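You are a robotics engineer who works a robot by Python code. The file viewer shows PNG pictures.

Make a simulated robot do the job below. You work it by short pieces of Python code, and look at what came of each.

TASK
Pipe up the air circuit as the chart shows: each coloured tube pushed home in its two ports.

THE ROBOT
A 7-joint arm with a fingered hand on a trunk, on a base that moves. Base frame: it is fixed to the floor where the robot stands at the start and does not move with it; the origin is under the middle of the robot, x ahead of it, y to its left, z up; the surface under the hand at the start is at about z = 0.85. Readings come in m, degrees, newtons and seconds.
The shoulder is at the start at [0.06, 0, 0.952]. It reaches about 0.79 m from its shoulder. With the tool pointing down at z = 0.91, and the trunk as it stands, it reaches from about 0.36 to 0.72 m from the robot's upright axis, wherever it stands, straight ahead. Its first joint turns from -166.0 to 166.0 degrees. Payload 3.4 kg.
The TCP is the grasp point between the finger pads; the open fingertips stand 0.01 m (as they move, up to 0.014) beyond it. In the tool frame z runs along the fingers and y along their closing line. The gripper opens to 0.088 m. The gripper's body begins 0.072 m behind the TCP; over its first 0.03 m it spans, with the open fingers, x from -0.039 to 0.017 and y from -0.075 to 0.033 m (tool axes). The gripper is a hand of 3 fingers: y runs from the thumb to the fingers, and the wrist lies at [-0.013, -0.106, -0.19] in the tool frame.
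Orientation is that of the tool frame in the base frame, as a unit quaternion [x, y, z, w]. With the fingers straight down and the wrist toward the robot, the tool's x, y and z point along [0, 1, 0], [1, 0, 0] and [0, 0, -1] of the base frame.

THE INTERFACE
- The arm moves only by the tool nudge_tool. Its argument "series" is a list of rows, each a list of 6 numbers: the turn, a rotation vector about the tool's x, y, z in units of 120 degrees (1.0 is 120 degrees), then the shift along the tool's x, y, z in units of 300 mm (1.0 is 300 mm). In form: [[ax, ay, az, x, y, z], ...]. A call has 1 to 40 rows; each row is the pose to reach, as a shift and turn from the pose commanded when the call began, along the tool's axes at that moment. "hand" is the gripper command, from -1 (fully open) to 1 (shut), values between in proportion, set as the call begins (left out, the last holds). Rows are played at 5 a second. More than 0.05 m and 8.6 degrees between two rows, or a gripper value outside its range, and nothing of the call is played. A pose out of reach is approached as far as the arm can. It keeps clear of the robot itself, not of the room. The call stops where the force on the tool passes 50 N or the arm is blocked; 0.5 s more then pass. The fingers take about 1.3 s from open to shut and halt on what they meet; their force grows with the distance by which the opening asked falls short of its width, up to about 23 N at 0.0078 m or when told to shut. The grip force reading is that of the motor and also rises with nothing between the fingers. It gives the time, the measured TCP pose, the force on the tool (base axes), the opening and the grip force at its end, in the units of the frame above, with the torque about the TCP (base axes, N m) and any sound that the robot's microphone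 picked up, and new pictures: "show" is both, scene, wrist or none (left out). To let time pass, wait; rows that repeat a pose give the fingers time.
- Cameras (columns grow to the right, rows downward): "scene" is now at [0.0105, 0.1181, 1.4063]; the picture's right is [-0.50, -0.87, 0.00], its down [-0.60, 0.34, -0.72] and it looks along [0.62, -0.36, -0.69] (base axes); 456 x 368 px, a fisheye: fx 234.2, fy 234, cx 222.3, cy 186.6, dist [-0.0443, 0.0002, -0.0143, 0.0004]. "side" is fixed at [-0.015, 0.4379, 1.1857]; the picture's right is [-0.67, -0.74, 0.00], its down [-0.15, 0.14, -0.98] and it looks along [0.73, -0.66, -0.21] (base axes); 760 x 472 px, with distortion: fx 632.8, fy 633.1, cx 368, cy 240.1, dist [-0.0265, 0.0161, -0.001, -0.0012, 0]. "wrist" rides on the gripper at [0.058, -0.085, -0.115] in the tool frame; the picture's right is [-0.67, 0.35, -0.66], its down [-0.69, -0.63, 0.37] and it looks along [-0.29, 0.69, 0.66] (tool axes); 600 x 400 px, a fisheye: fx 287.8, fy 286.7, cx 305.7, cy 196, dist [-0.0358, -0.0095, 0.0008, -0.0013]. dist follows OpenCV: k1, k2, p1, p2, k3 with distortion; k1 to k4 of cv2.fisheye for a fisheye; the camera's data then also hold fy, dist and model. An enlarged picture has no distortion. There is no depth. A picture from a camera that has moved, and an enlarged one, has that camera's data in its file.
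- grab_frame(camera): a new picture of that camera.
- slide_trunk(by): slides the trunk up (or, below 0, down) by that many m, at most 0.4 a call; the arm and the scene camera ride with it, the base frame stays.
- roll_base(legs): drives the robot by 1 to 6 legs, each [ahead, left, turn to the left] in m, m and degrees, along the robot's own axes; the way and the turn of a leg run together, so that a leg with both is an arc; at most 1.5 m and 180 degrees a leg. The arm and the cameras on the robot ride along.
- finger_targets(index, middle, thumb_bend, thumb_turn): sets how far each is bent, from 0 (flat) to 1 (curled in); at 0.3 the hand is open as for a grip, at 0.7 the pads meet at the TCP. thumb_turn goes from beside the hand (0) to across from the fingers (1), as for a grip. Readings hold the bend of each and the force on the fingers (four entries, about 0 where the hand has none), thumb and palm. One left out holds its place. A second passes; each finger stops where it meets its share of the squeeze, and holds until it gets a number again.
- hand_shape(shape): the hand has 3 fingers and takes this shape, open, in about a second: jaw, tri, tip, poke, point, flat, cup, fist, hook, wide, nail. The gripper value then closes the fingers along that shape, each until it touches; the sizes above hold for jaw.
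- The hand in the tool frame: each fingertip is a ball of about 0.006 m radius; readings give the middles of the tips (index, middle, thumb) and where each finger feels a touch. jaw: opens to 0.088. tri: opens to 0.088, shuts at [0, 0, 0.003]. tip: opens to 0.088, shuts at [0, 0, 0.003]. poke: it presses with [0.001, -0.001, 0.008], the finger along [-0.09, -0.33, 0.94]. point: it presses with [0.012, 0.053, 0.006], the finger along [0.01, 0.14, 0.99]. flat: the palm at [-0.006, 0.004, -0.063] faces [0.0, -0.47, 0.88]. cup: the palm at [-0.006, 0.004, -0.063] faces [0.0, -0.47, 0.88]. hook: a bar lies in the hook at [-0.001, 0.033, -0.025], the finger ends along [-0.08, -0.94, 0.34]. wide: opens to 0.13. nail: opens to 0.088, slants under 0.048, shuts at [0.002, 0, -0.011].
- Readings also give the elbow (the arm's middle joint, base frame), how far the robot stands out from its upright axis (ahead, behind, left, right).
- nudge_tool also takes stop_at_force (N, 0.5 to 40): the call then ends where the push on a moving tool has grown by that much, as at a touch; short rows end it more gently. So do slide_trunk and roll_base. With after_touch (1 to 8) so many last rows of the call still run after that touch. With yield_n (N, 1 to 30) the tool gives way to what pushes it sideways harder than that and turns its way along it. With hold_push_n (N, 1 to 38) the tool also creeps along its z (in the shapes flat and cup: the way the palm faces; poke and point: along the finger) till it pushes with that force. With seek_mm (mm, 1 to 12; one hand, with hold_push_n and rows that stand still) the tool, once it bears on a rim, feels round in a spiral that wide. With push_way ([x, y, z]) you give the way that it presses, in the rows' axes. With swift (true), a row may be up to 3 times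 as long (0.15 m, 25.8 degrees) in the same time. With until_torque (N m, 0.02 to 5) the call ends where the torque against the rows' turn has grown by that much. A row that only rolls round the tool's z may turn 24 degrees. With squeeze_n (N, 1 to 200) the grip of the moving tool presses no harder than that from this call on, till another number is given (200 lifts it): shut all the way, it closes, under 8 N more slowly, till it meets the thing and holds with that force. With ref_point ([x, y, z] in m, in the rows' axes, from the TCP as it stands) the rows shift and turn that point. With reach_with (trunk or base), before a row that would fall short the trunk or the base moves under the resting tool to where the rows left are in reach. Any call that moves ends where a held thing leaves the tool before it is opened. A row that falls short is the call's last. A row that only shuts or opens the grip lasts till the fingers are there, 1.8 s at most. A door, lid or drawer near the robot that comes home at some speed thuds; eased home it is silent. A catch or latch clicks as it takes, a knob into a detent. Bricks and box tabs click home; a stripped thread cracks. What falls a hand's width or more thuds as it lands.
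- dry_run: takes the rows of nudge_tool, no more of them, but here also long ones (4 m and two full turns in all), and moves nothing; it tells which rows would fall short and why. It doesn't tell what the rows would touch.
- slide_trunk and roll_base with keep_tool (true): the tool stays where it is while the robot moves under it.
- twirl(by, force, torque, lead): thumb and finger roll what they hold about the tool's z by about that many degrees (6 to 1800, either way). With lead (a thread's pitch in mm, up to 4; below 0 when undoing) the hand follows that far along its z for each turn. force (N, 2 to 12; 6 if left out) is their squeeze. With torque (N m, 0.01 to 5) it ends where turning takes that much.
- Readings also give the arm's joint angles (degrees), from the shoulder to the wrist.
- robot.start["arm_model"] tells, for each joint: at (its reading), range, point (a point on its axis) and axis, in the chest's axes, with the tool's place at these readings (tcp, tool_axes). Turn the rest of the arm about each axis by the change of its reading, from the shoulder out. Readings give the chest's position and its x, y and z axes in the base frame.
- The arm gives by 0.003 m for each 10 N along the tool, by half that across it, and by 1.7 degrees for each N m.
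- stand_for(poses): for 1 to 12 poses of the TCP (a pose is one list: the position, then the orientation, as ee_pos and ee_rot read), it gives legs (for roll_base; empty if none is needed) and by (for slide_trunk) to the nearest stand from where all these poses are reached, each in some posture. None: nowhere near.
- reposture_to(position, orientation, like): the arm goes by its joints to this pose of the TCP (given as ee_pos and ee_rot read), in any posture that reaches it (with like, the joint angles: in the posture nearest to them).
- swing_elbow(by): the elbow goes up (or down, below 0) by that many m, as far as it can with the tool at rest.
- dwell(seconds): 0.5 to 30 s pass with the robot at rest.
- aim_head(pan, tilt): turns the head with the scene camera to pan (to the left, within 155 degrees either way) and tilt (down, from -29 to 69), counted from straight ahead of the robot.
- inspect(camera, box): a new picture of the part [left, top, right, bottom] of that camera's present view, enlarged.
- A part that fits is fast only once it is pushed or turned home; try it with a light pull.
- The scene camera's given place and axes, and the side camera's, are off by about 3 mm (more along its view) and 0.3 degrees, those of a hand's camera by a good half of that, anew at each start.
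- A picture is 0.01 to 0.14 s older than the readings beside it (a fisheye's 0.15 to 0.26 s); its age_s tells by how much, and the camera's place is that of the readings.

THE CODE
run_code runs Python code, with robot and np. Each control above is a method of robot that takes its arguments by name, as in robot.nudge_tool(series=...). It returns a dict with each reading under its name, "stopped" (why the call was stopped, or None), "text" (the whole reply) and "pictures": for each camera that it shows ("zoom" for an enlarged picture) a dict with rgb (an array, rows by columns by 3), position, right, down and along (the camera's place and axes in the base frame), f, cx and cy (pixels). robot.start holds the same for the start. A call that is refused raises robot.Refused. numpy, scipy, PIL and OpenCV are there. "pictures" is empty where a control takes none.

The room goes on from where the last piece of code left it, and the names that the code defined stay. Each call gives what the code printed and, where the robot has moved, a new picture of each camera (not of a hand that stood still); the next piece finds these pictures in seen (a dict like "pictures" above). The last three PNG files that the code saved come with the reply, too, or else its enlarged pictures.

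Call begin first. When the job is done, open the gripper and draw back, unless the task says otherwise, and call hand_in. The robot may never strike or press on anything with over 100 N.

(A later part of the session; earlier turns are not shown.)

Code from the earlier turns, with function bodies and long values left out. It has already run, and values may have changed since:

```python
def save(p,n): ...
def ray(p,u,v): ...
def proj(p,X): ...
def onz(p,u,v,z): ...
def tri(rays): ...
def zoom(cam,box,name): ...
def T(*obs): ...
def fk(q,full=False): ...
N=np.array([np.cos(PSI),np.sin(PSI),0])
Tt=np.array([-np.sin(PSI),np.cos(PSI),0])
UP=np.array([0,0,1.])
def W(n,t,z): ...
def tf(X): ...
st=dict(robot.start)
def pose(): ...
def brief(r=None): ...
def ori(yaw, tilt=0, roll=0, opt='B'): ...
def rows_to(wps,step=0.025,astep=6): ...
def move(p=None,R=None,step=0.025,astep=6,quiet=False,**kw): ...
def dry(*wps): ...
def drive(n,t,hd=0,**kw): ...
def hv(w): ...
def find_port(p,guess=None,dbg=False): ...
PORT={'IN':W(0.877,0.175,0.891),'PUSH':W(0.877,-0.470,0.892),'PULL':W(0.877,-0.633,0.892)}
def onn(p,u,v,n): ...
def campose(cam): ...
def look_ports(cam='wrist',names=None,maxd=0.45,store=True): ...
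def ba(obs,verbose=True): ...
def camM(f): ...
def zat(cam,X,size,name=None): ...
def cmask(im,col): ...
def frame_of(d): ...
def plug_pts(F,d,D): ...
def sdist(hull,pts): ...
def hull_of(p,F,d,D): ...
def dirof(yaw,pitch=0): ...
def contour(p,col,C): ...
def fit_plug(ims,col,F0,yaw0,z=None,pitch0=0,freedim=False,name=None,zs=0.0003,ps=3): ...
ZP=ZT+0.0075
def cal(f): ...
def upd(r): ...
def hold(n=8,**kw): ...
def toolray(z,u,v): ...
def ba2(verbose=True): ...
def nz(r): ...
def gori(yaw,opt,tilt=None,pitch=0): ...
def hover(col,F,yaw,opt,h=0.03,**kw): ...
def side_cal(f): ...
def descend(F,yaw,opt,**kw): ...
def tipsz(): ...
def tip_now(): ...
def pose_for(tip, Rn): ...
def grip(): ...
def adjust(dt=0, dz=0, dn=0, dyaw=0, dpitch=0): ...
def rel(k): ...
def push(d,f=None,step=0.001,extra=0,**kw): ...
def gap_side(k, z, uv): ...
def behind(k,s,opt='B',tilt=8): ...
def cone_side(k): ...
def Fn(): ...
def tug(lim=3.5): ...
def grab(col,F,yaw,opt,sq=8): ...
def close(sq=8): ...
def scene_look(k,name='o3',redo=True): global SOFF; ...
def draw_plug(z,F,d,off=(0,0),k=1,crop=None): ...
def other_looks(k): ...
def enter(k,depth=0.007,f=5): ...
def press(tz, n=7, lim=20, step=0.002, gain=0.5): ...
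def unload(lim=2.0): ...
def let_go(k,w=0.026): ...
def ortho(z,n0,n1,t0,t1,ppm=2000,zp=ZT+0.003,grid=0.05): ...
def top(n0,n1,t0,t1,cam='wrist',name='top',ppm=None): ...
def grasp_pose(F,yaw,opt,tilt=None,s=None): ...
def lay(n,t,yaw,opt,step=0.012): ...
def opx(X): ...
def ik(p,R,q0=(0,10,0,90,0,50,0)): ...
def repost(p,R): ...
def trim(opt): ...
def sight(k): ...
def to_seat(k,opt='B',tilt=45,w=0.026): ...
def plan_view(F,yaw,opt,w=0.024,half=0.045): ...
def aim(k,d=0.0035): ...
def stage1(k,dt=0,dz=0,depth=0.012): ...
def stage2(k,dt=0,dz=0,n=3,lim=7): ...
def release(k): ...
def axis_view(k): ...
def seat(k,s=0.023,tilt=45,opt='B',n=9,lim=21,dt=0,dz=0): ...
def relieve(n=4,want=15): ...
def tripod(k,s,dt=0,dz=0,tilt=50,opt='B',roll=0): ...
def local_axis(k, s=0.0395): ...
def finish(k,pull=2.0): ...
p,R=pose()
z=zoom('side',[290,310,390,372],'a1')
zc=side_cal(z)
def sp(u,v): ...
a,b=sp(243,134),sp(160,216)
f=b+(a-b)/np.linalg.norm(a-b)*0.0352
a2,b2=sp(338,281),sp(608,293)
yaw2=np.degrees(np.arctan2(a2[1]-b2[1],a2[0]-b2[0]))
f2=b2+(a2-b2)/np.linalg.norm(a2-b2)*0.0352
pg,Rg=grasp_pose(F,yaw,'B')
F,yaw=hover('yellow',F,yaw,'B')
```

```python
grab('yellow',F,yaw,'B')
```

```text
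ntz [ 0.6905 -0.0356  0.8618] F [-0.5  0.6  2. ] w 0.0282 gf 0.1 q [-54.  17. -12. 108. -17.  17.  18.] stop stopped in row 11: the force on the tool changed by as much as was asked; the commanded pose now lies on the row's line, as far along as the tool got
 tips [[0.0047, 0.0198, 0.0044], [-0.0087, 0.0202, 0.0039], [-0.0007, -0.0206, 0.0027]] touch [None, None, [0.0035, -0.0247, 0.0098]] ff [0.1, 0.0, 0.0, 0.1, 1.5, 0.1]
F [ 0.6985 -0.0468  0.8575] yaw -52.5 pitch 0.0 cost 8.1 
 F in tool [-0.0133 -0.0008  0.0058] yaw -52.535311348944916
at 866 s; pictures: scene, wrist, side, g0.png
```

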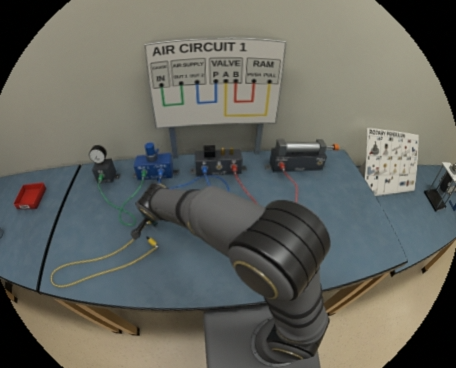

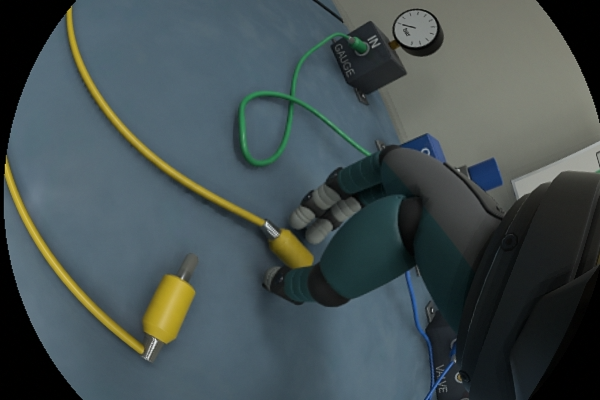

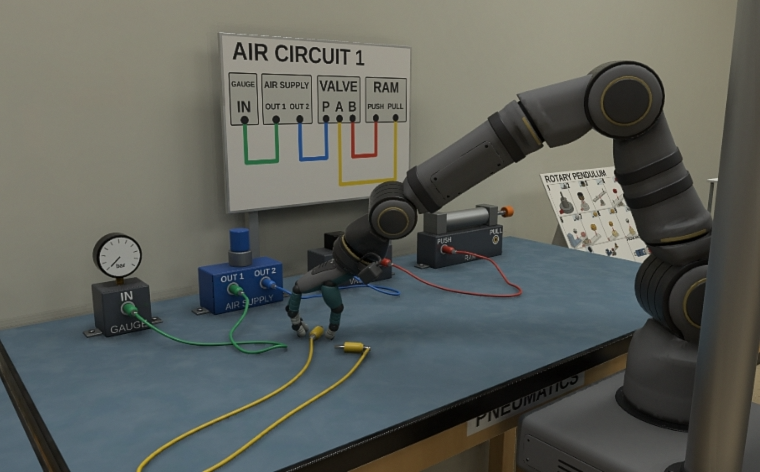

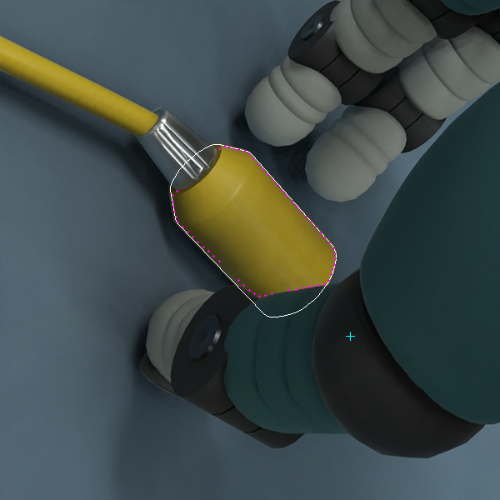

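```python
trim('B'); close()
p,R=pose(); move(p+UP*0.025,R,step=0.008); grip()
```

```text
ntz [ 0.6901 -0.0353  0.8614] F [-0.1 -1.2  3.3] w 0.0085 gf 7.6 q [-55.  17. -13. 108. -17.  17.  18.] stop None
 tips [[0.0052, 0.0086, 0.0032], [-0.009, 0.0098, 0.0033], [-0.0018, -0.0131, 0.0026]] touch [[0.005, 0.0059, 0.0028], [-0.01, 0.0052, 0.0037], [-0.0003, -0.0091, 0.0044]] ff [6.1, 2.4, 0.1, 0.0, 10.7, 0.0]
 G [-0.0133 -0.002   0.0058] [-0.994  -0.0071  0.1087]
ntz [ 0.6888 -0.0346  0.8865] F [0.5 0.2 0. ] w 0.0085 gf 7.9 q [-54.  14. -11. 106. -16.  21.  16.] stop None
 w 0.0085 tips [[0.0052, 0.0086, 0.0032], [-0.009, 0.0098, 0.0033], [0.0004, -0.0129, 0.0032]] touch [[0.0043, 0.006, 0.0028], [-0.0094, 0.006, 0.0053], [0.0002, -0.0095, 0.0033]] ff [6.4, 2.2, 0.0, 0.1, 8.5, 0.0]
at 871 s; pictures: scene, wrist, side
```

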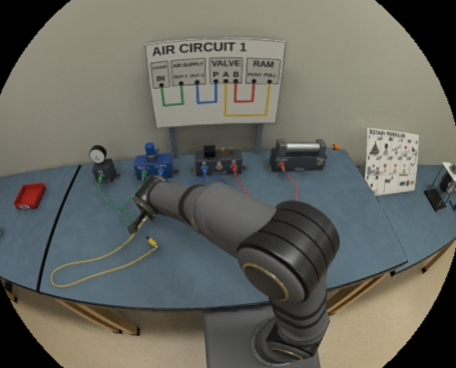

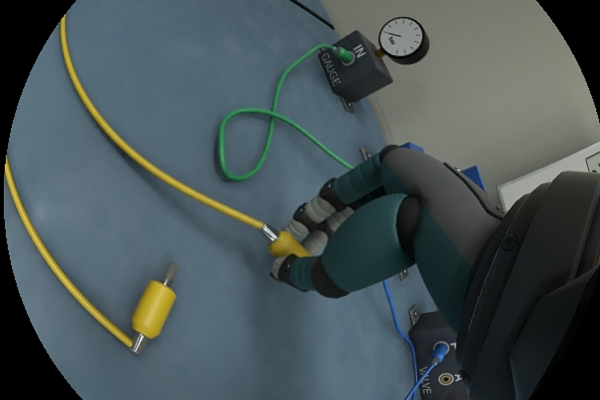

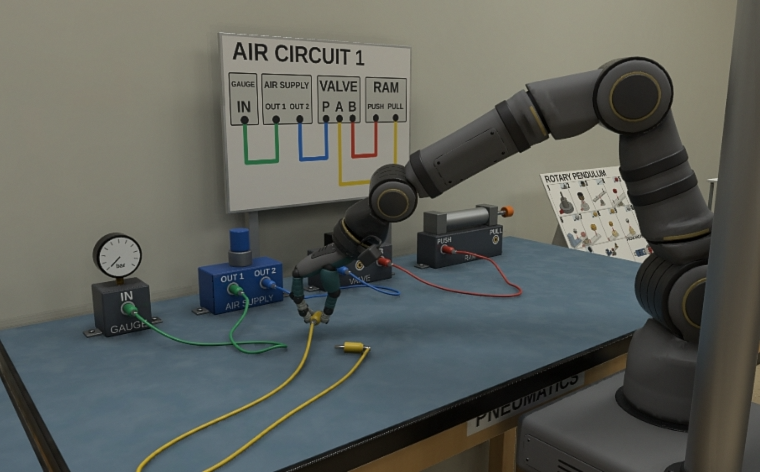

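```python
k='A'
move(W(0.70,-0.045,0.94),gori(-50,'B'),step=0.015)
move(W(0.77,-0.13,0.96),gori(-35,'B'),step=0.015)
p,R=pose_for(PORT[k]-N*0.05+UP*0.05,gori(0,'B')); move(p,R,step=0.015,astep=5); grip()
sight(k)
```

```text
ntz [ 0.7018 -0.045   0.9378] F [ 0.  -0.5 -0.1] w 0.0086 gf 8.0 q [-47.  10.  -7. 101.  -7.  29.   3.] stop None
ntz [ 0.7699 -0.1275  0.9603] F [ 0.4 -0.3  0.1] w 0.0086 gf 7.7 q [-21.  14.  -1.  91.  28.  40. -52.] stop None
ntz [ 0.8022 -0.2542  0.944 ] F [-0.  -0.7  0.4] w 0.0086 gf 7.7 q [   3.   32.    3.   69.   40.   77. -102.] stop None
 w 0.0086 tips [[0.0052, 0.0086, 0.0032], [-0.009, 0.0098, 0.0033], [0.0004, -0.0129, 0.0032]] touch [[0.0046, 0.0061, 0.0028], [-0.0096, 0.0056, 0.0038], [0.0003, -0.009, 0.0032]] ff [6.5, 2.2, 0.0, 0.1, 8.6, 0.0]
 sight A [0.  2.2 0.2]
at 877 s; pictures: scene, wrist, side, 1245_zoom.png
```

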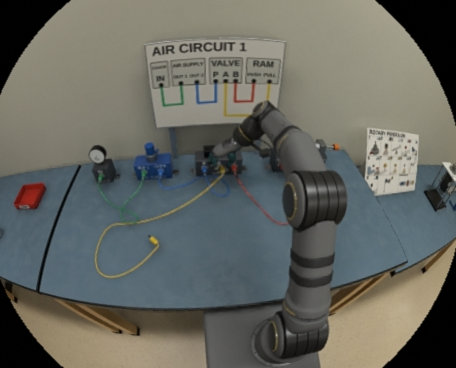

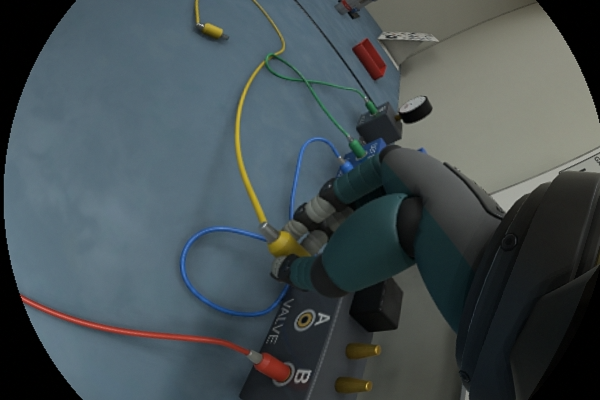

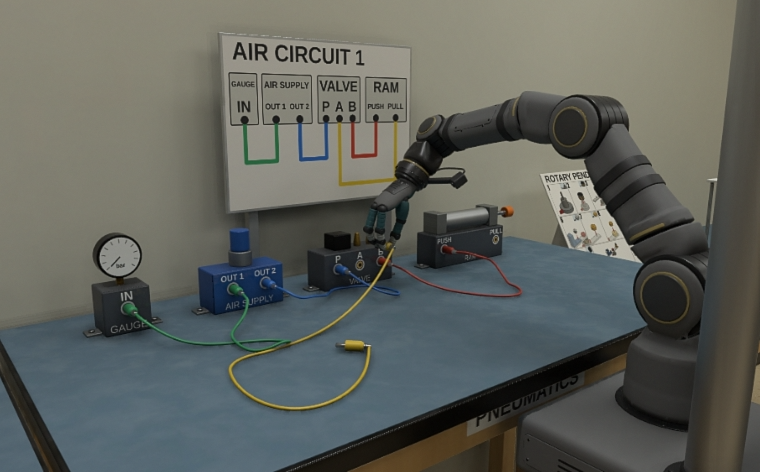

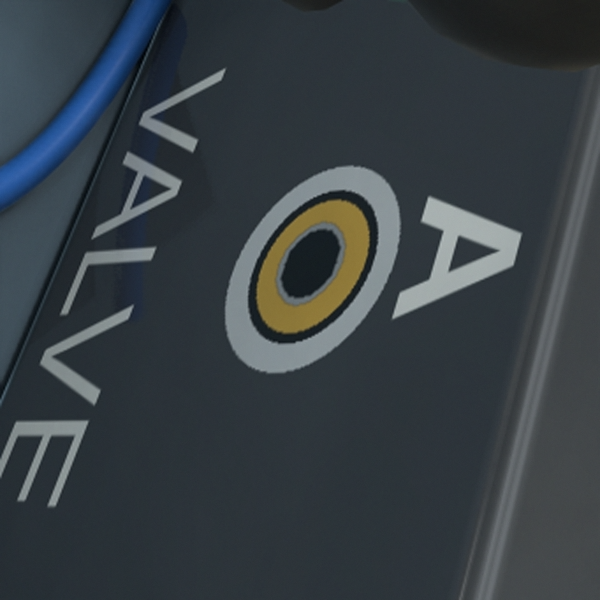

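```python
p,R=pose_for(PORT[k]-N*0.03+UP*0.003,gori(0,'B')); move(p,R,step=0.012)
scene_look(k)
p,R=pose_for(PORT[k]-N*0.008+Tt*0.001,gori(0,'B')); move(p,R,step=0.008); rel(k)
scene_look(k,redo=False); other_looks(k)
```

```text
ntz [ 0.8188 -0.2517  0.8968] F [ 0.4 -0.6  0.1] w 0.0086 gf 7.9 q [   3.   38.    4.   68.   40.   73. -104.] stop None
 model tip px [241. 320.] cone end px [280. 622.] per mm t [-8.9  0.6] z [-0.1 -6.6]
ntz [ 0.8446 -0.2512  0.8939] F [-0.4 -1.2 -0.5] w 0.0081 gf 7.6 q [   2.   46.    4.   56.   39.   76. -102.] stop None
 tip-port mm [-6.7  0.9  0.1] axis [ 1.      0.0011 -0.0011]
 model tip px [218. 189.] cone end px [255. 477.] per mm t [-8.6  0.5] z [-0.1 -6.6]
at 880 s; pictures: scene, wrist, side, o3.png, o1.png, o2.png
```

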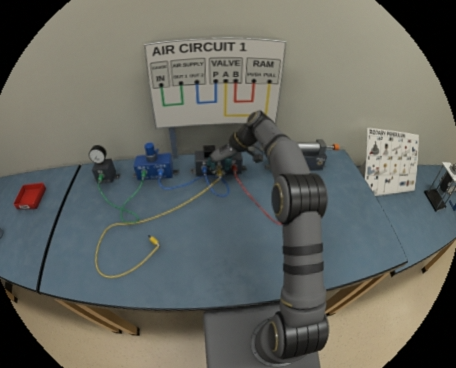

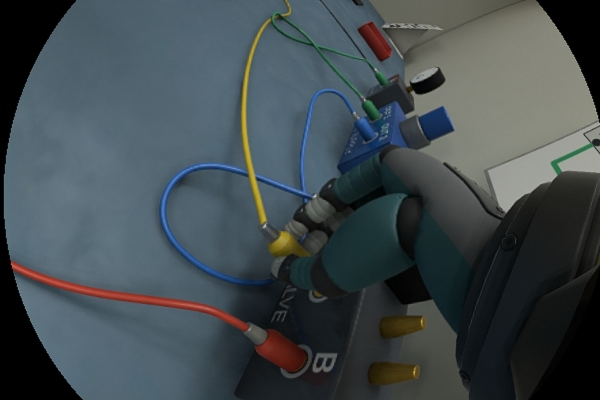

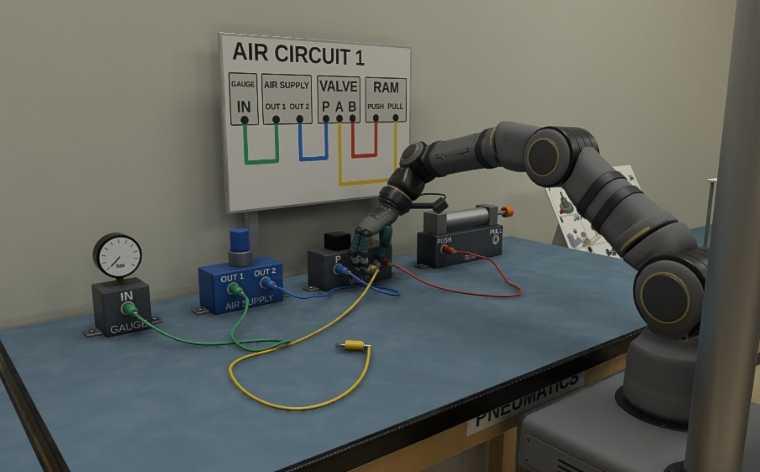

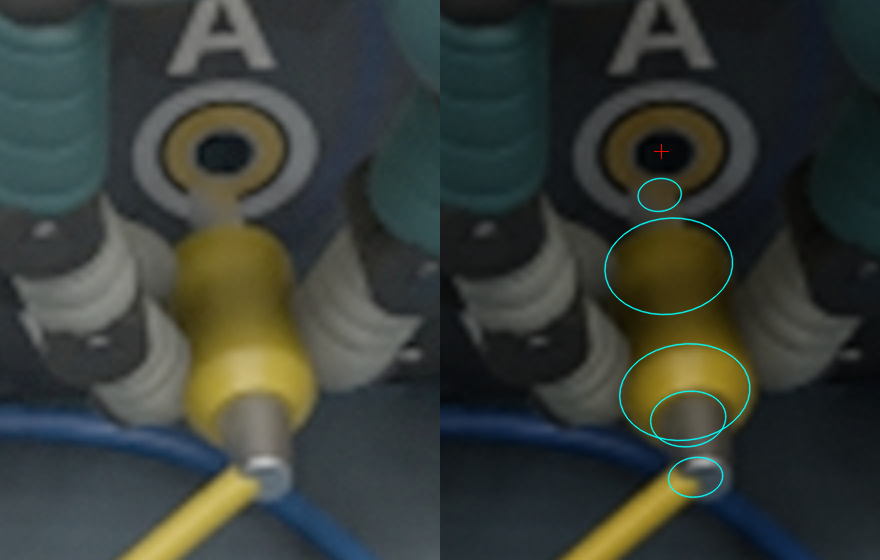

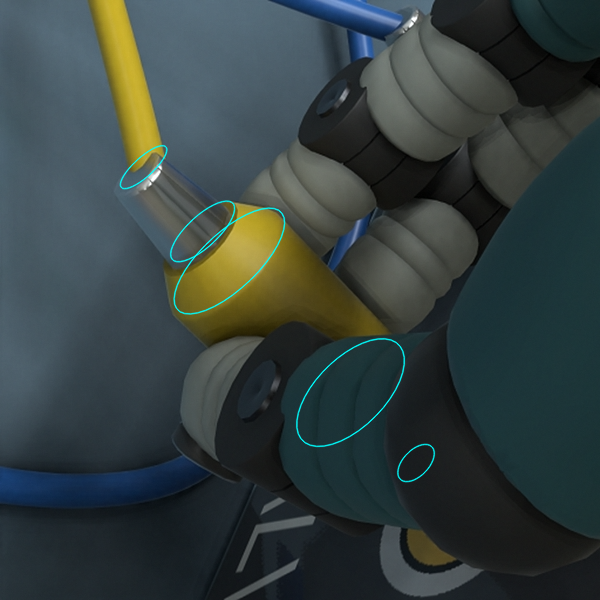

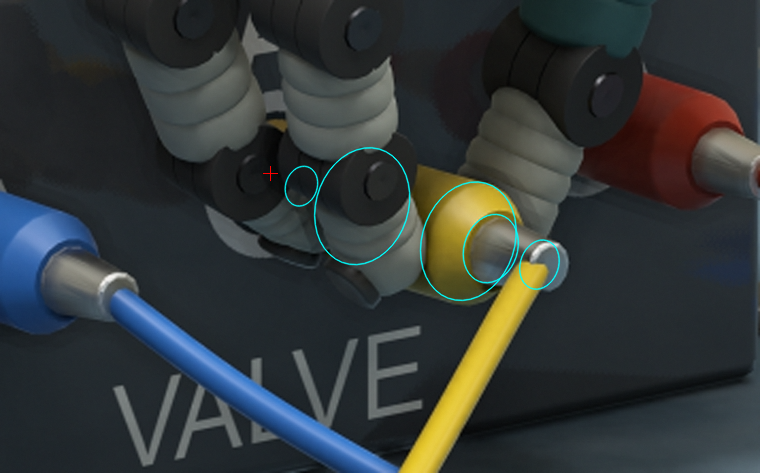

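```python
adjust(dt=0.9,dz=-1.2,dyaw=2.3,dpitch=-1.1)
aim(k); scene_look(k,redo=False)
```

```text
ntz [ 0.8471 -0.2525  0.8935] F [ 0.5  0.3 -0.9] w 0.0082 gf 7.9 q [   2.   44.    3.   60.   40.   72. -102.] stop None
 tip-port mm [-4.2 -0.7 -0.8] axis [ 1.     -0.0037  0.0047]
 model tip px [231. 180.] cone end px [266. 469.] per mm t [-8.6  0.5] z [-0.1 -6.6]
at 881 s; pictures: scene, wrist, side, o3.png
```

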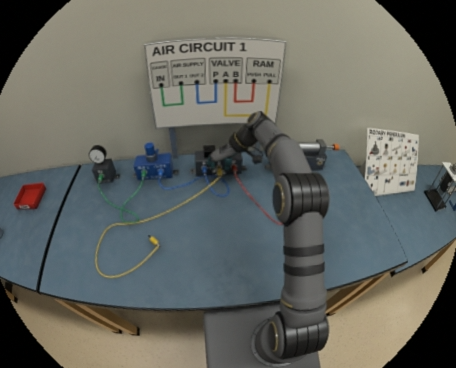

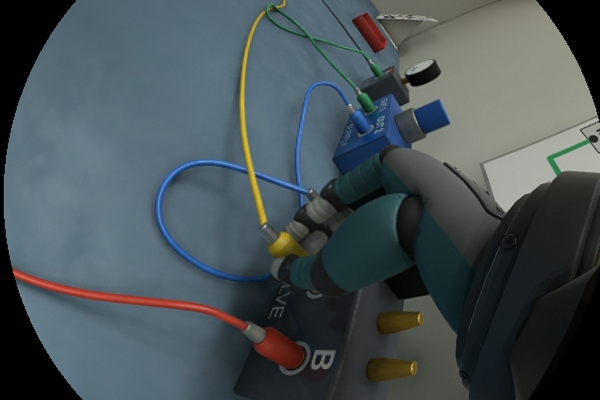

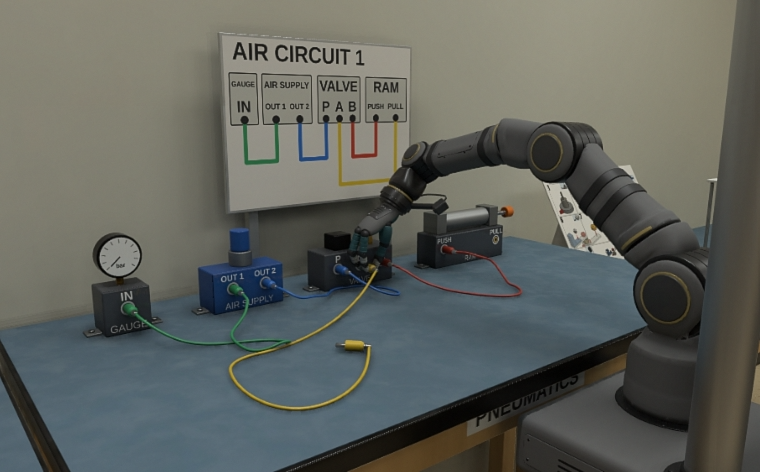

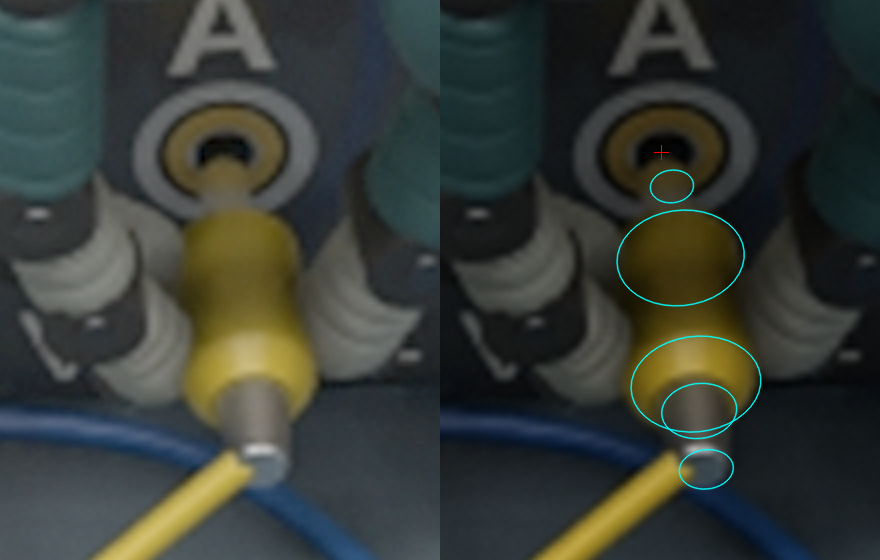

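```python
stage1(k,-0.7,-0.5)
scene_look(k,redo=False)
```

```text
ntz [ 0.8592 -0.2527  0.8936] F [-3.4 -0.2  0.6] w 0.0083 gf 8.4 q [   2.   47.    3.   54.   39.   74. -100.] stop None
 tip-port mm [ 8.  -1.  -0.7] axis [ 1.     -0.0037  0.0047]
 w 0.0083 tips [[0.0057, 0.0089, 0.0033], [-0.009, 0.0098, 0.0033], [0.0001, -0.0136, 0.0032]] touch [[0.0044, 0.0058, 0.0043], [-0.0088, 0.0061, 0.0046], [0.0, -0.0083, 0.003]] ff [6.5, 2.1, 0.1, 0.0, 8.3, 0.0]
 model tip px [224. 112.] cone end px [259. 394.] per mm t [-8.5  0.5] z [-0.1 -6.6]
at 884 s; pictures: scene, wrist, side, o3.png
```

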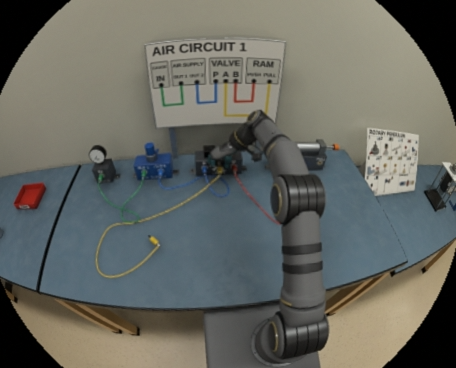

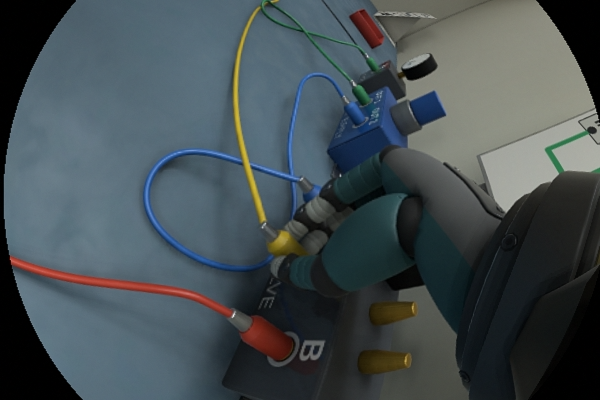

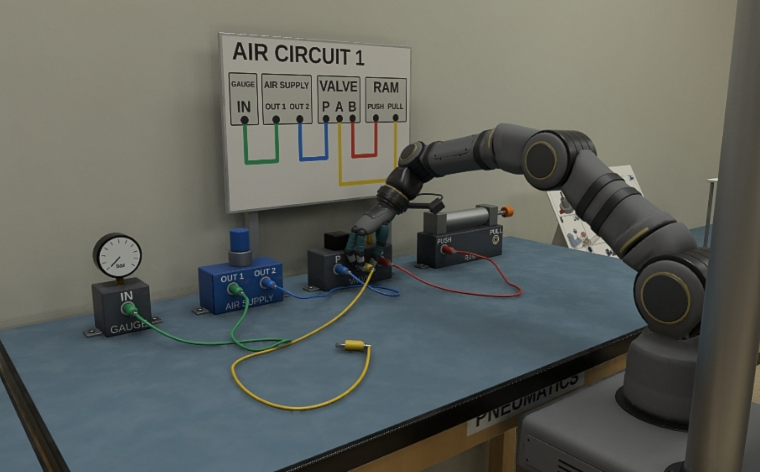

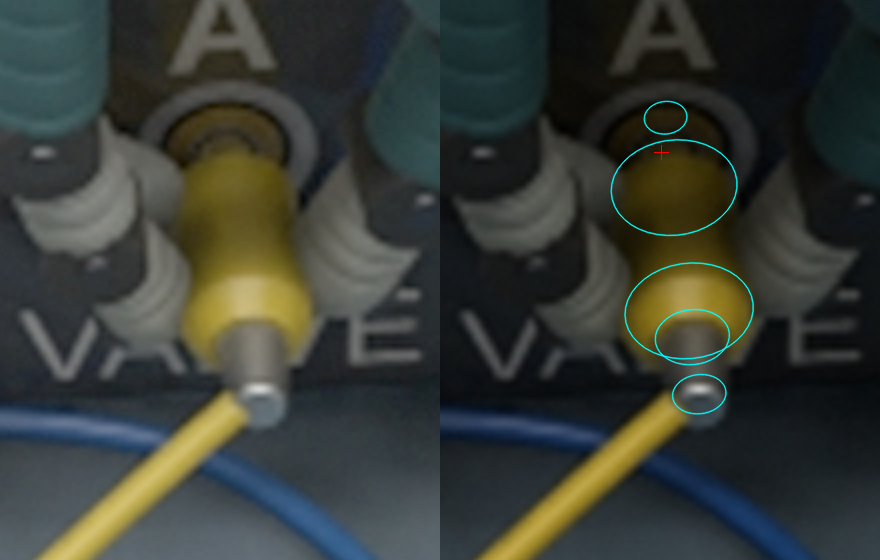

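```python
stage2(k,-0.3,-0.5,n=2)
release(k)
to_seat(k,'B')
local_axis(k,0.041)
```

```text
ntz [ 0.859  -0.2526  0.8947] F [-5.  -0.4  0. ] w 0.0077 gf 11.4 q [   2.   48.    3.   53.   39.   74. -100.] stop None
ntz [ 0.8606 -0.2519  0.8934] F [-7.6 -0.1  0.5] w 0.0075 gf 12.0 q [   2.   48.    3.   52.   39.   75. -100.] stop None
 w 0.0075 tips [[0.0058, 0.009, 0.0039], [-0.0091, 0.0096, 0.0029], [0.0001, -0.0136, 0.0032]] touch [[0.0053, 0.0051, 0.0032], [-0.0086, 0.006, 0.0041], [0.0, -0.0091, 0.0029]] ff [8.7, 4.0, 0.1, 0.1, 11.6, 0.1]
ntz [ 0.8601 -0.2522  0.8935] F [-3.8  0.6  0.5] w 0.0076 gf 12.1 q [   2.   48.    3.   53.   39.   74. -100.] stop None
ntz [ 0.8591 -0.253   0.8939] F [-0.  -0.6  0.6] w 0.0077 gf 12.2 q [   2.   47.    3.   54.   39.   74. -100.] stop None
ntz [ 0.8587 -0.2527  0.8936] F [-0.7 -0.1  1.5] w 0.0257 gf 0.0 q [   2.   47.    3.   54.   39.   74. -100.] stop None
 tips [[0.0057, 0.0188, 0.0038], [-0.0095, 0.0179, 0.0027], [0.0, -0.0197, 0.0019]] touch None ff [0.0, 0.2, 0.0, 0.0, 0.1, 0.0]
ntz [ 0.8323 -0.2526  0.923 ] F [-1.  -0.2  0.8] w 0.0257 gf 0.2 q [   3.   38.    4.   63.   39.   74. -100.] stop None
ntz [ 0.8322 -0.2527  0.9229] F [ 0.9 -0.  -0.5] w 0.0255 gf 0.0 q [   3.   38.    4.   63.   39.   74. -100.] stop None
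 tips [[0.0073, 0.0188, 0.003], [-0.0083, 0.0191, 0.0032], [-0.0001, -0.0197, 0.0025]] touch None ff [0.0, 0.0, 0.0, 0.1, 0.0, 0.0]
every row is in reach
fingertips at the last pose, as now bent (base frame): [[0.834, -0.307, 0.884], [0.844, -0.308, 0.895], [0.835, -0.345, 0.89]]
ntz [ 0.84   -0.2538  0.9265] F [ 0.4  0.2 -0.7] w 0.0258 gf 0.1 q [  10.   18.   12.  101.   66.   38. -152.] stop None
 wrist px per mm t [ 4.3 -5.7] z [7.2 2.1] n [1.4 5.6] axis px [308. 194.]
 side px per mm t [-6.6  1.3] z [ 0. -8.] n [-5.  -1.7] axis px [472. 240.]
at 897 s; pictures: scene, wrist, side, g1.png, g2.png
```

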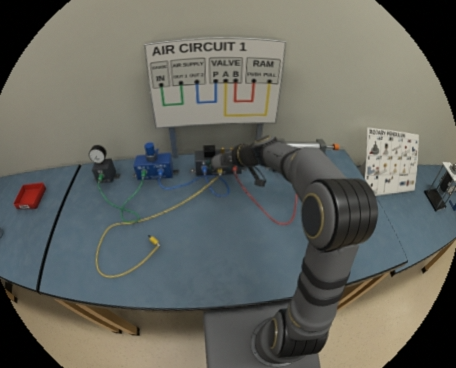

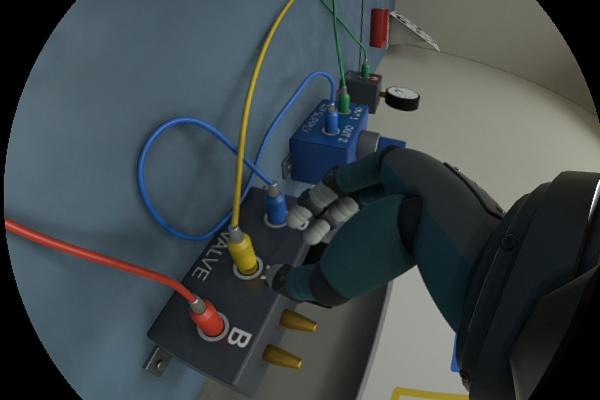

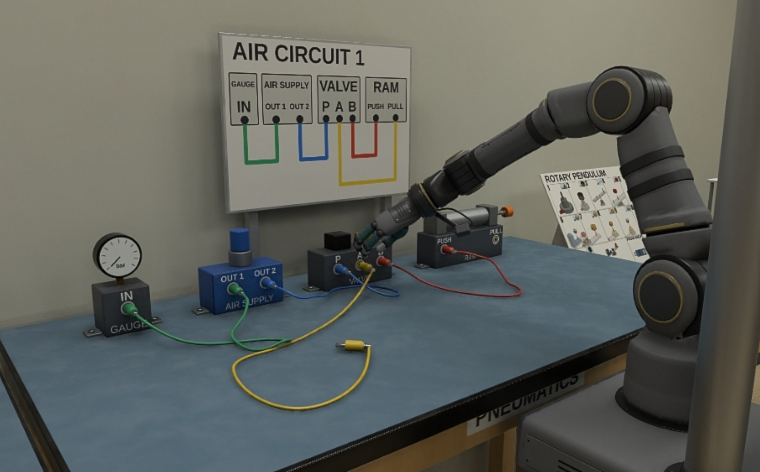

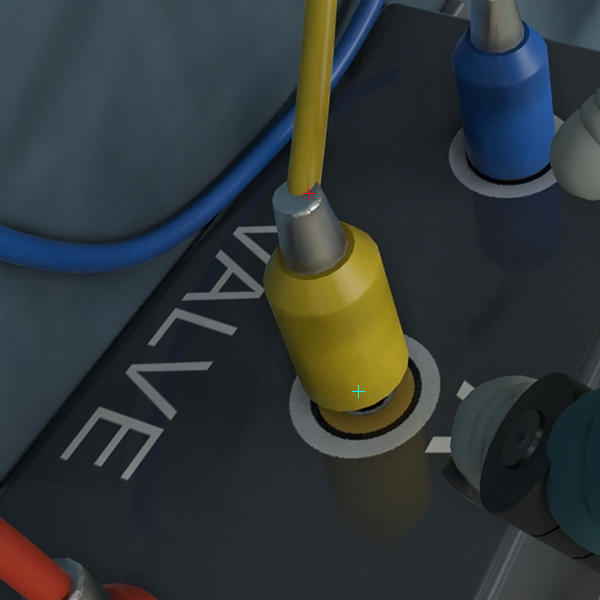

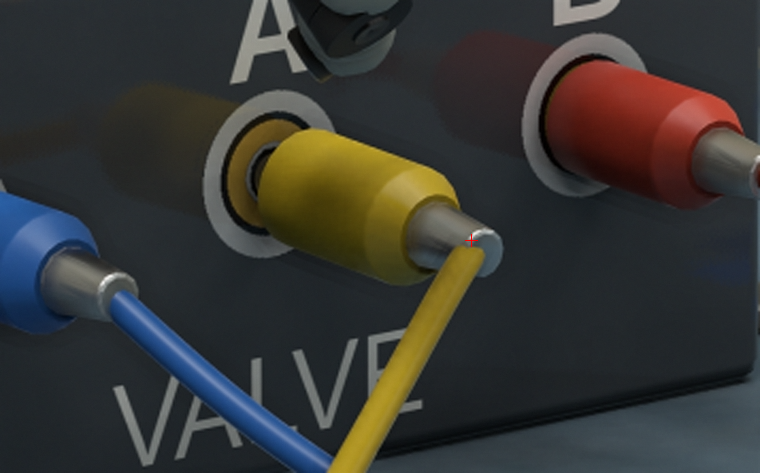

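```python
tripod(k,0.0262,-0.3,0.3,tilt=48,opt='B')
r=hold(8,hand=1,squeeze_n=12); grip()
local_axis(k,0.0415)
```

```text
ntz [ 0.8497 -0.2532  0.8918] F [-0.5  0.2  0.3] w 0.0258 gf 0.0 q [  12.   22.   15.  104.   77.   33. -168.] stop None
ntz [ 0.8495 -0.253   0.8919] F [-1.7  1.3 -0.8] w 0.0087 gf 12.2 q [  12.   22.   15.  104.   77.   33. -168.] stop None
 tips [[0.0069, 0.0093, 0.0034], [-0.007, 0.0106, 0.0032], [0.0002, -0.0112, 0.0022]] touch [[0.0045, 0.0051, 0.0038], [-0.0042, 0.007, 0.0063], [-0.0004, -0.0077, 0.0017]] ff [6.6, 5.2, 0.0, 0.0, 9.9, 0.0]
 w 0.0087 tips [[0.0069, 0.0093, 0.0034], [-0.007, 0.0106, 0.0032], [0.0002, -0.0112, 0.0022]] touch [[0.0045, 0.0051, 0.0038], [-0.0042, 0.007, 0.0063], [-0.0004, -0.0077, 0.0017]] ff [6.6, 5.2, 0.0, 0.0, 9.9, 0.0]
 wrist px per mm t [ 3.3 -6.1] z [7.9 2.6] n [-0.1  5.5] axis px [312. 195.]
 side px per mm t [-6.6  1.3] z [ 0. -8.] n [-5.  -1.7] axis px [474. 241.]
at 902 s; pictures: scene, wrist, side, g1.png, g2.png
```

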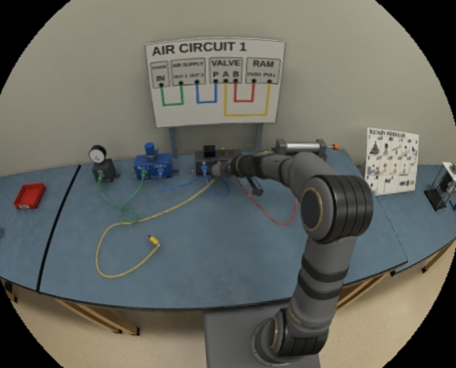

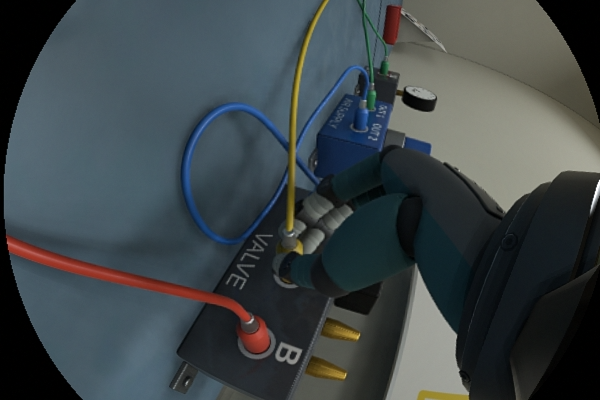

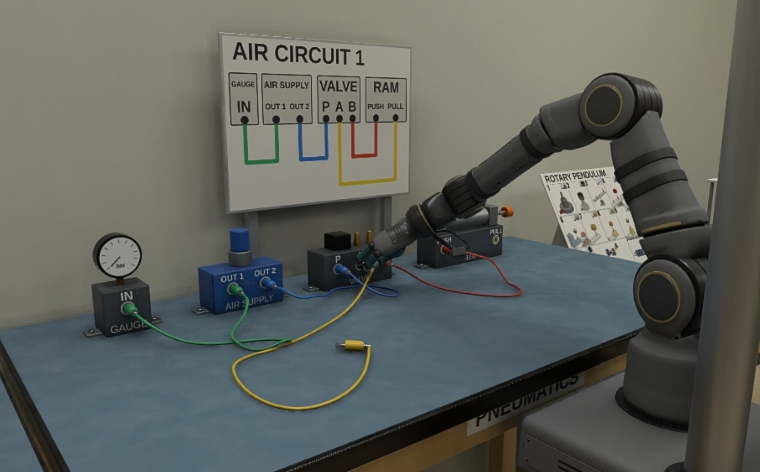

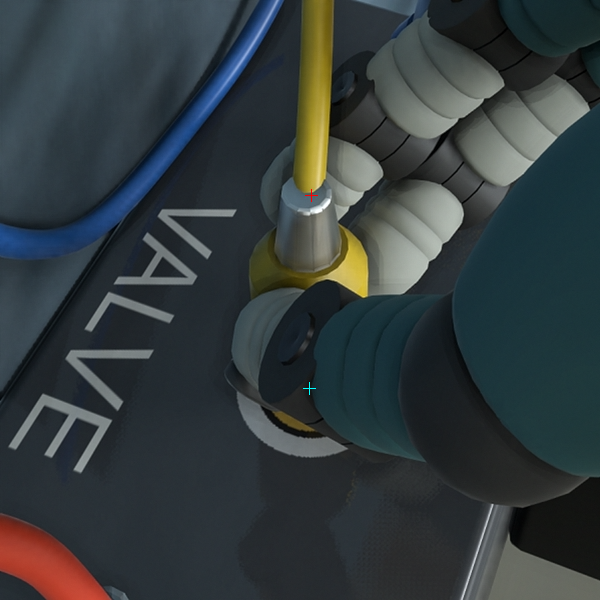

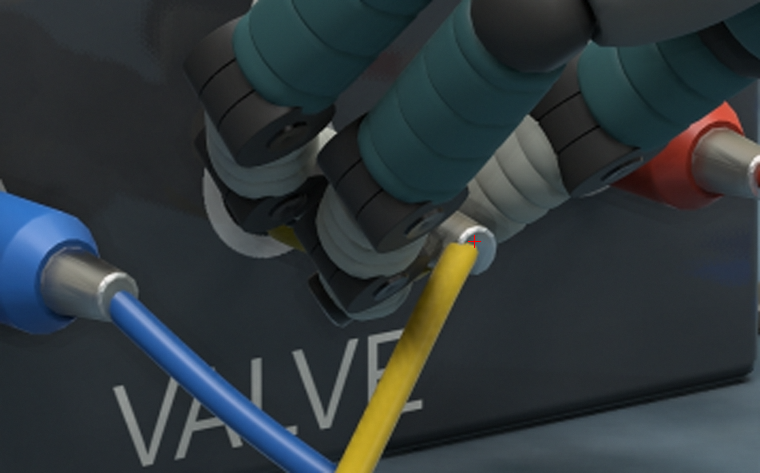

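```python
r=hold(6,hand=1,squeeze_n=22); grip()
r=push(-Tt*0.0007,f=6,step=0.0007,extra=1)
if abs(st['contact_force'][2])<3.5:
    r=push(N*0.0155-Tt*0.0013-UP*0.001,f=24,step=0.001,extra=1); print('snap' in r['text']); grip()
local_axis(k,0.0355)
```

```text
ntz [ 0.8495 -0.2545  0.8933] F [-1.9  2.2 -0.2] w 0.0068 gf 22.1 q [  12.   22.   15.  104.   77.   33. -168.] stop None
 tips [[0.0066, 0.0096, 0.0035], [-0.007, 0.0106, 0.0032], [-0.0013, -0.01, 0.0024]] touch [[0.0042, 0.0065, 0.0037], [-0.0047, 0.0068, 0.0074], [-0.0005, -0.0058, 0.002]] ff [12.7, 12.9, 0.0, 0.0, 19.8, 0.0]
 w 0.0068 tips [[0.0066, 0.0096, 0.0035], [-0.007, 0.0106, 0.0032], [-0.0013, -0.01, 0.0024]] touch [[0.0042, 0.0065, 0.0037], [-0.0047, 0.0068, 0.0074], [-0.0005, -0.0058, 0.002]] ff [12.7, 12.9, 0.0, 0.0, 19.8, 0.0]
ntz [ 0.8495 -0.2545  0.8933] F [-2.   1.9 -0.4] w 0.0069 gf 22.0 q [  12.   22.   15.  104.   77.   33. -168.] stop None
>> heard: snap
ntz [ 0.8572 -0.2532  0.8933] F [-24.    2.6   2. ] w 0.0068 gf 21.6 q [  11.   24.   14.  101.   75.   34. -166.] stop None
True
 w 0.0068 tips [[0.0072, 0.0091, 0.0038], [-0.0039, 0.0094, 0.0023], [0.0006, -0.0099, 0.0019]] touch [[0.0052, 0.0066, 0.0044], [-0.0012, 0.0068, 0.0067], [0.001, -0.0066, 0.0021]] ff [20.1, 15.4, 0.0, 0.0, 24.4, 0.1]
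 wrist px per mm t [ 3.2 -5.8] z [7.7 2.4] n [-0.   5.5] axis px [313. 228.]
 side px per mm t [-6.5  1.3] z [ 0. -8.] n [-5.  -1.7] axis px [444. 231.]
at 908 s; pictures: scene, wrist, side, g1.png, g2.png
```

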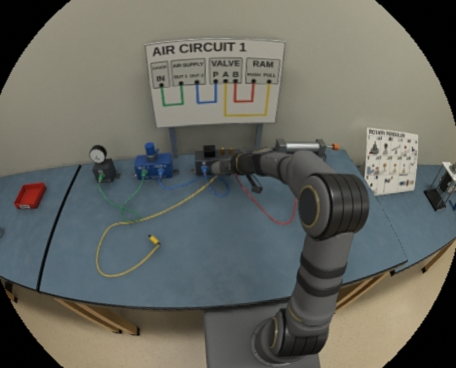

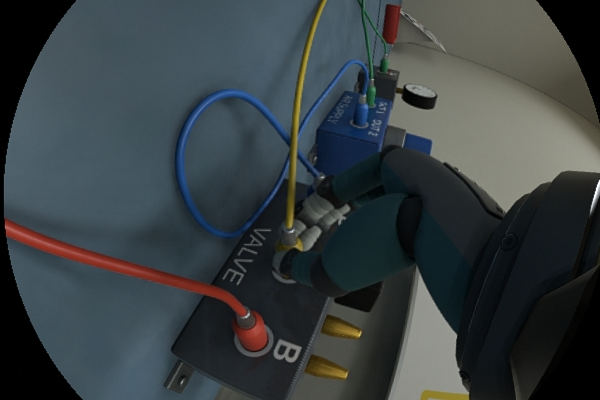

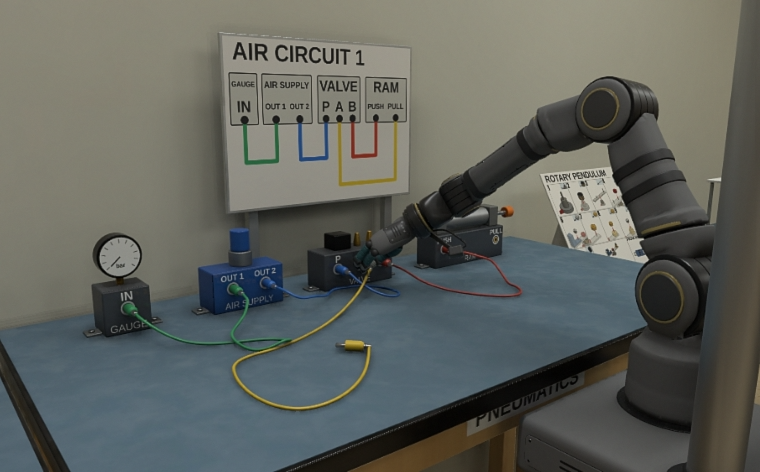

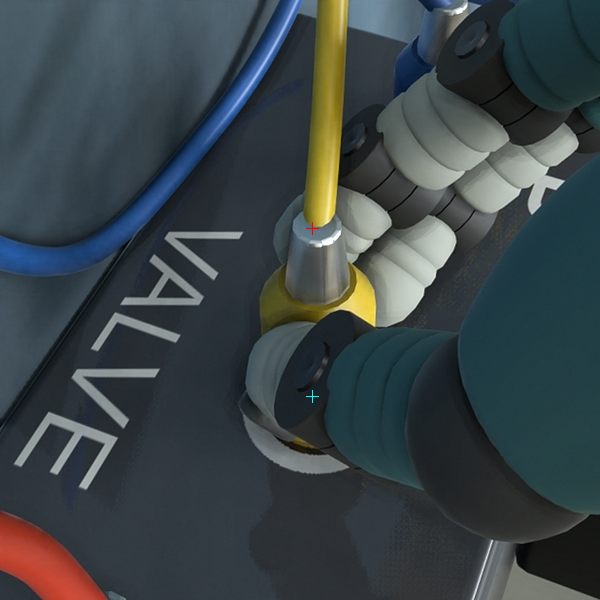

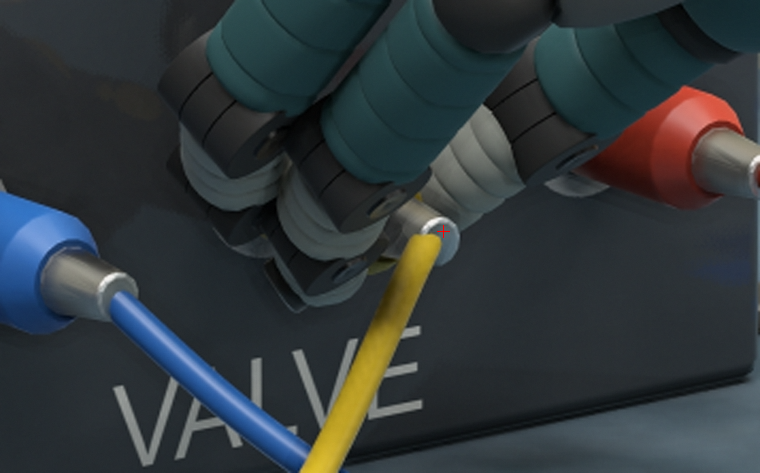

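```python
finish(k,1.0)
```

```text
ntz [ 0.856  -0.2531  0.8927] F [-9.9  1.8  1.1] w 0.0068 gf 21.7 q [  12.   24.   14.  102.   75.   33. -167.] stop None
ntz [ 0.8554 -0.2543  0.8929] F [-2.4  1.6  0.9] w 0.0066 gf 22.0 q [  12.   23.   14.  102.   76.   33. -167.] stop None
ntz [ 0.8551 -0.2546  0.8926] F [-0.2  3.   2.7] w 0.0066 gf 22.3 q [  12.   23.   15.  103.   76.   33. -168.] stop None
ntz [ 0.8538 -0.2545  0.8917] F [-1.   2.5  0.9] w 0.007 gf 22.0 q [  12.   23.   15.  103.   76.   34. -168.] stop None
ntz [ 0.8535 -0.2544  0.8915] F [3.2 2.1 2.5] w 0.0069 gf 21.6 q [  12.   23.   15.  103.   77.   33. -168.] stop None
pull held 3.2
ntz [ 0.8538 -0.2561  0.891 ] F [0.5 0.  0.8] w 0.0278 gf 0.0 q [  12.   23.   15.  103.   77.   33. -168.] stop None
 tips [[0.0062, 0.0193, 0.0026], [-0.0072, 0.0187, 0.003], [-0.0005, -0.0205, 0.0016]] touch None ff [0.1, 0.0, 0.0, 0.0, 0.0, 0.0]
ntz [ 0.8373 -0.2563  0.9372] F [ 0.8  0.3 -0.1] w 0.0278 gf 0.1 q [  12.   15.   13.  104.   70.   36. -158.] stop None
at 917 s; pictures: scene, wrist, side, g2.png, g1.png
```

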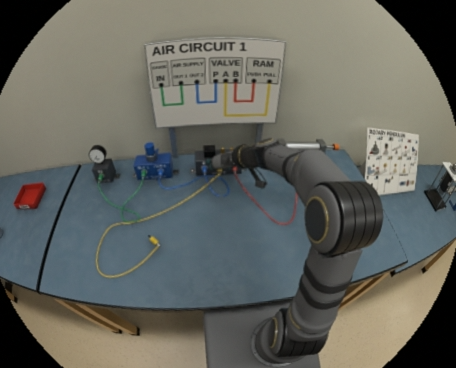

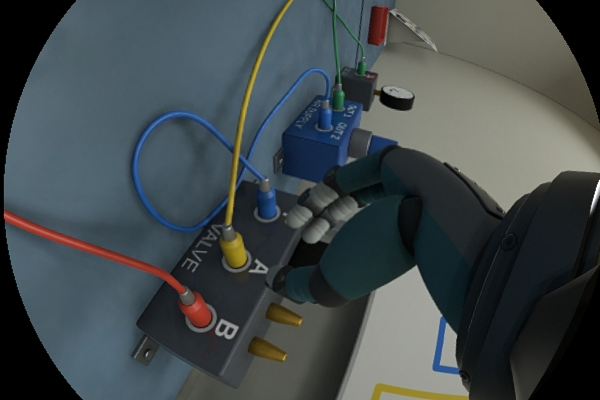

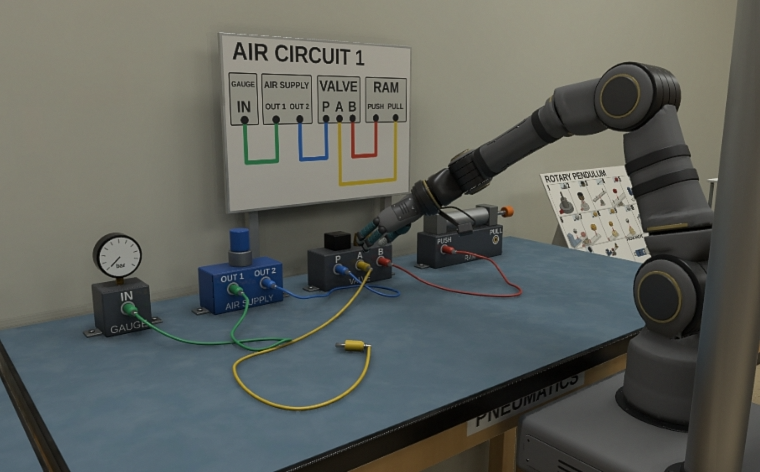

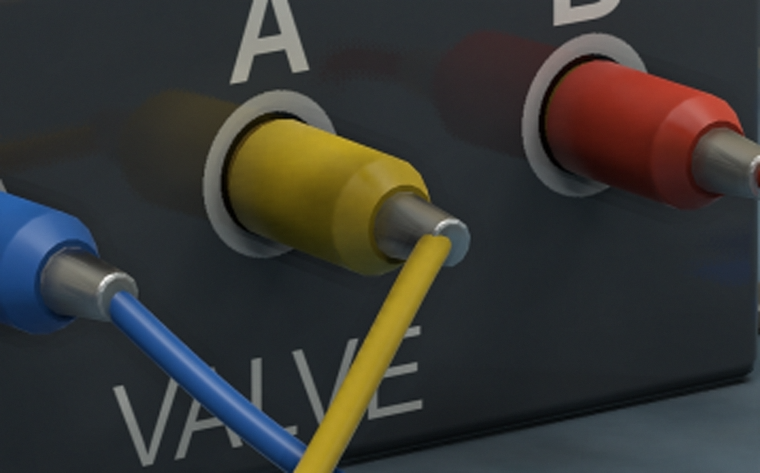

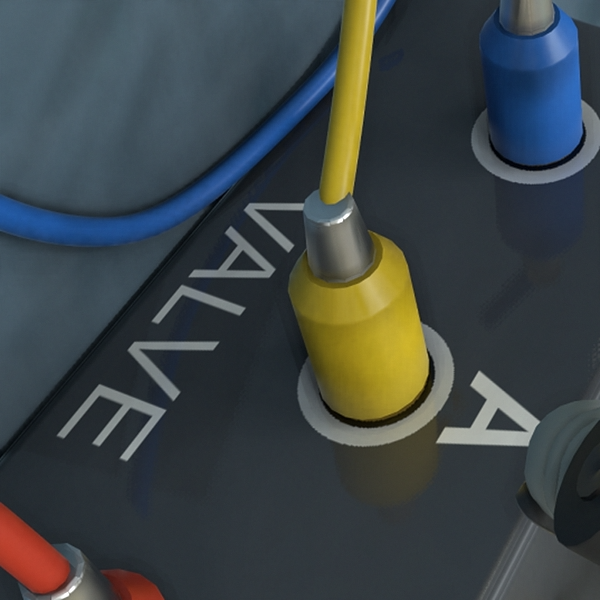

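```python
upd(robot.hand_shape(shape='jaw'))
p,R=pose()
move(W(0.80,-0.256,1.02),R,hand=hv(0.029))
move(W(0.80,-0.256,1.03),gori(-20,'B'))
move(W(0.80,-0.256,1.03),gori(-90,'B'))
drive(0.20,-0.15)
z=zoom('side',[310,320,390,370],'a1')
```

```text
ntz [ 0.7989 -0.2535  1.0195] F [-0.5  0.1  0.1] w 0.0271 gf 0.1 q [  11.    2.   12.  104.   60.   43. -141.] stop None
ntz [ 0.8018 -0.2582  1.0312] F [-0.7  0.2  0.9] w 0.0273 gf 0.0 q [  6.  22.   8.  68.  34.  72. -77.] stop None
ntz [ 0.7994 -0.2559  1.0298] F [ 0.7 -1.   0.3] w 0.0273 gf 0.1 q [-18.   8.  -2.  86. -20.  50.  23.] stop None
base [ 0.1983 -0.1417] -5.8 None
at 927 s; pictures: scene, wrist, side, a1.png
```

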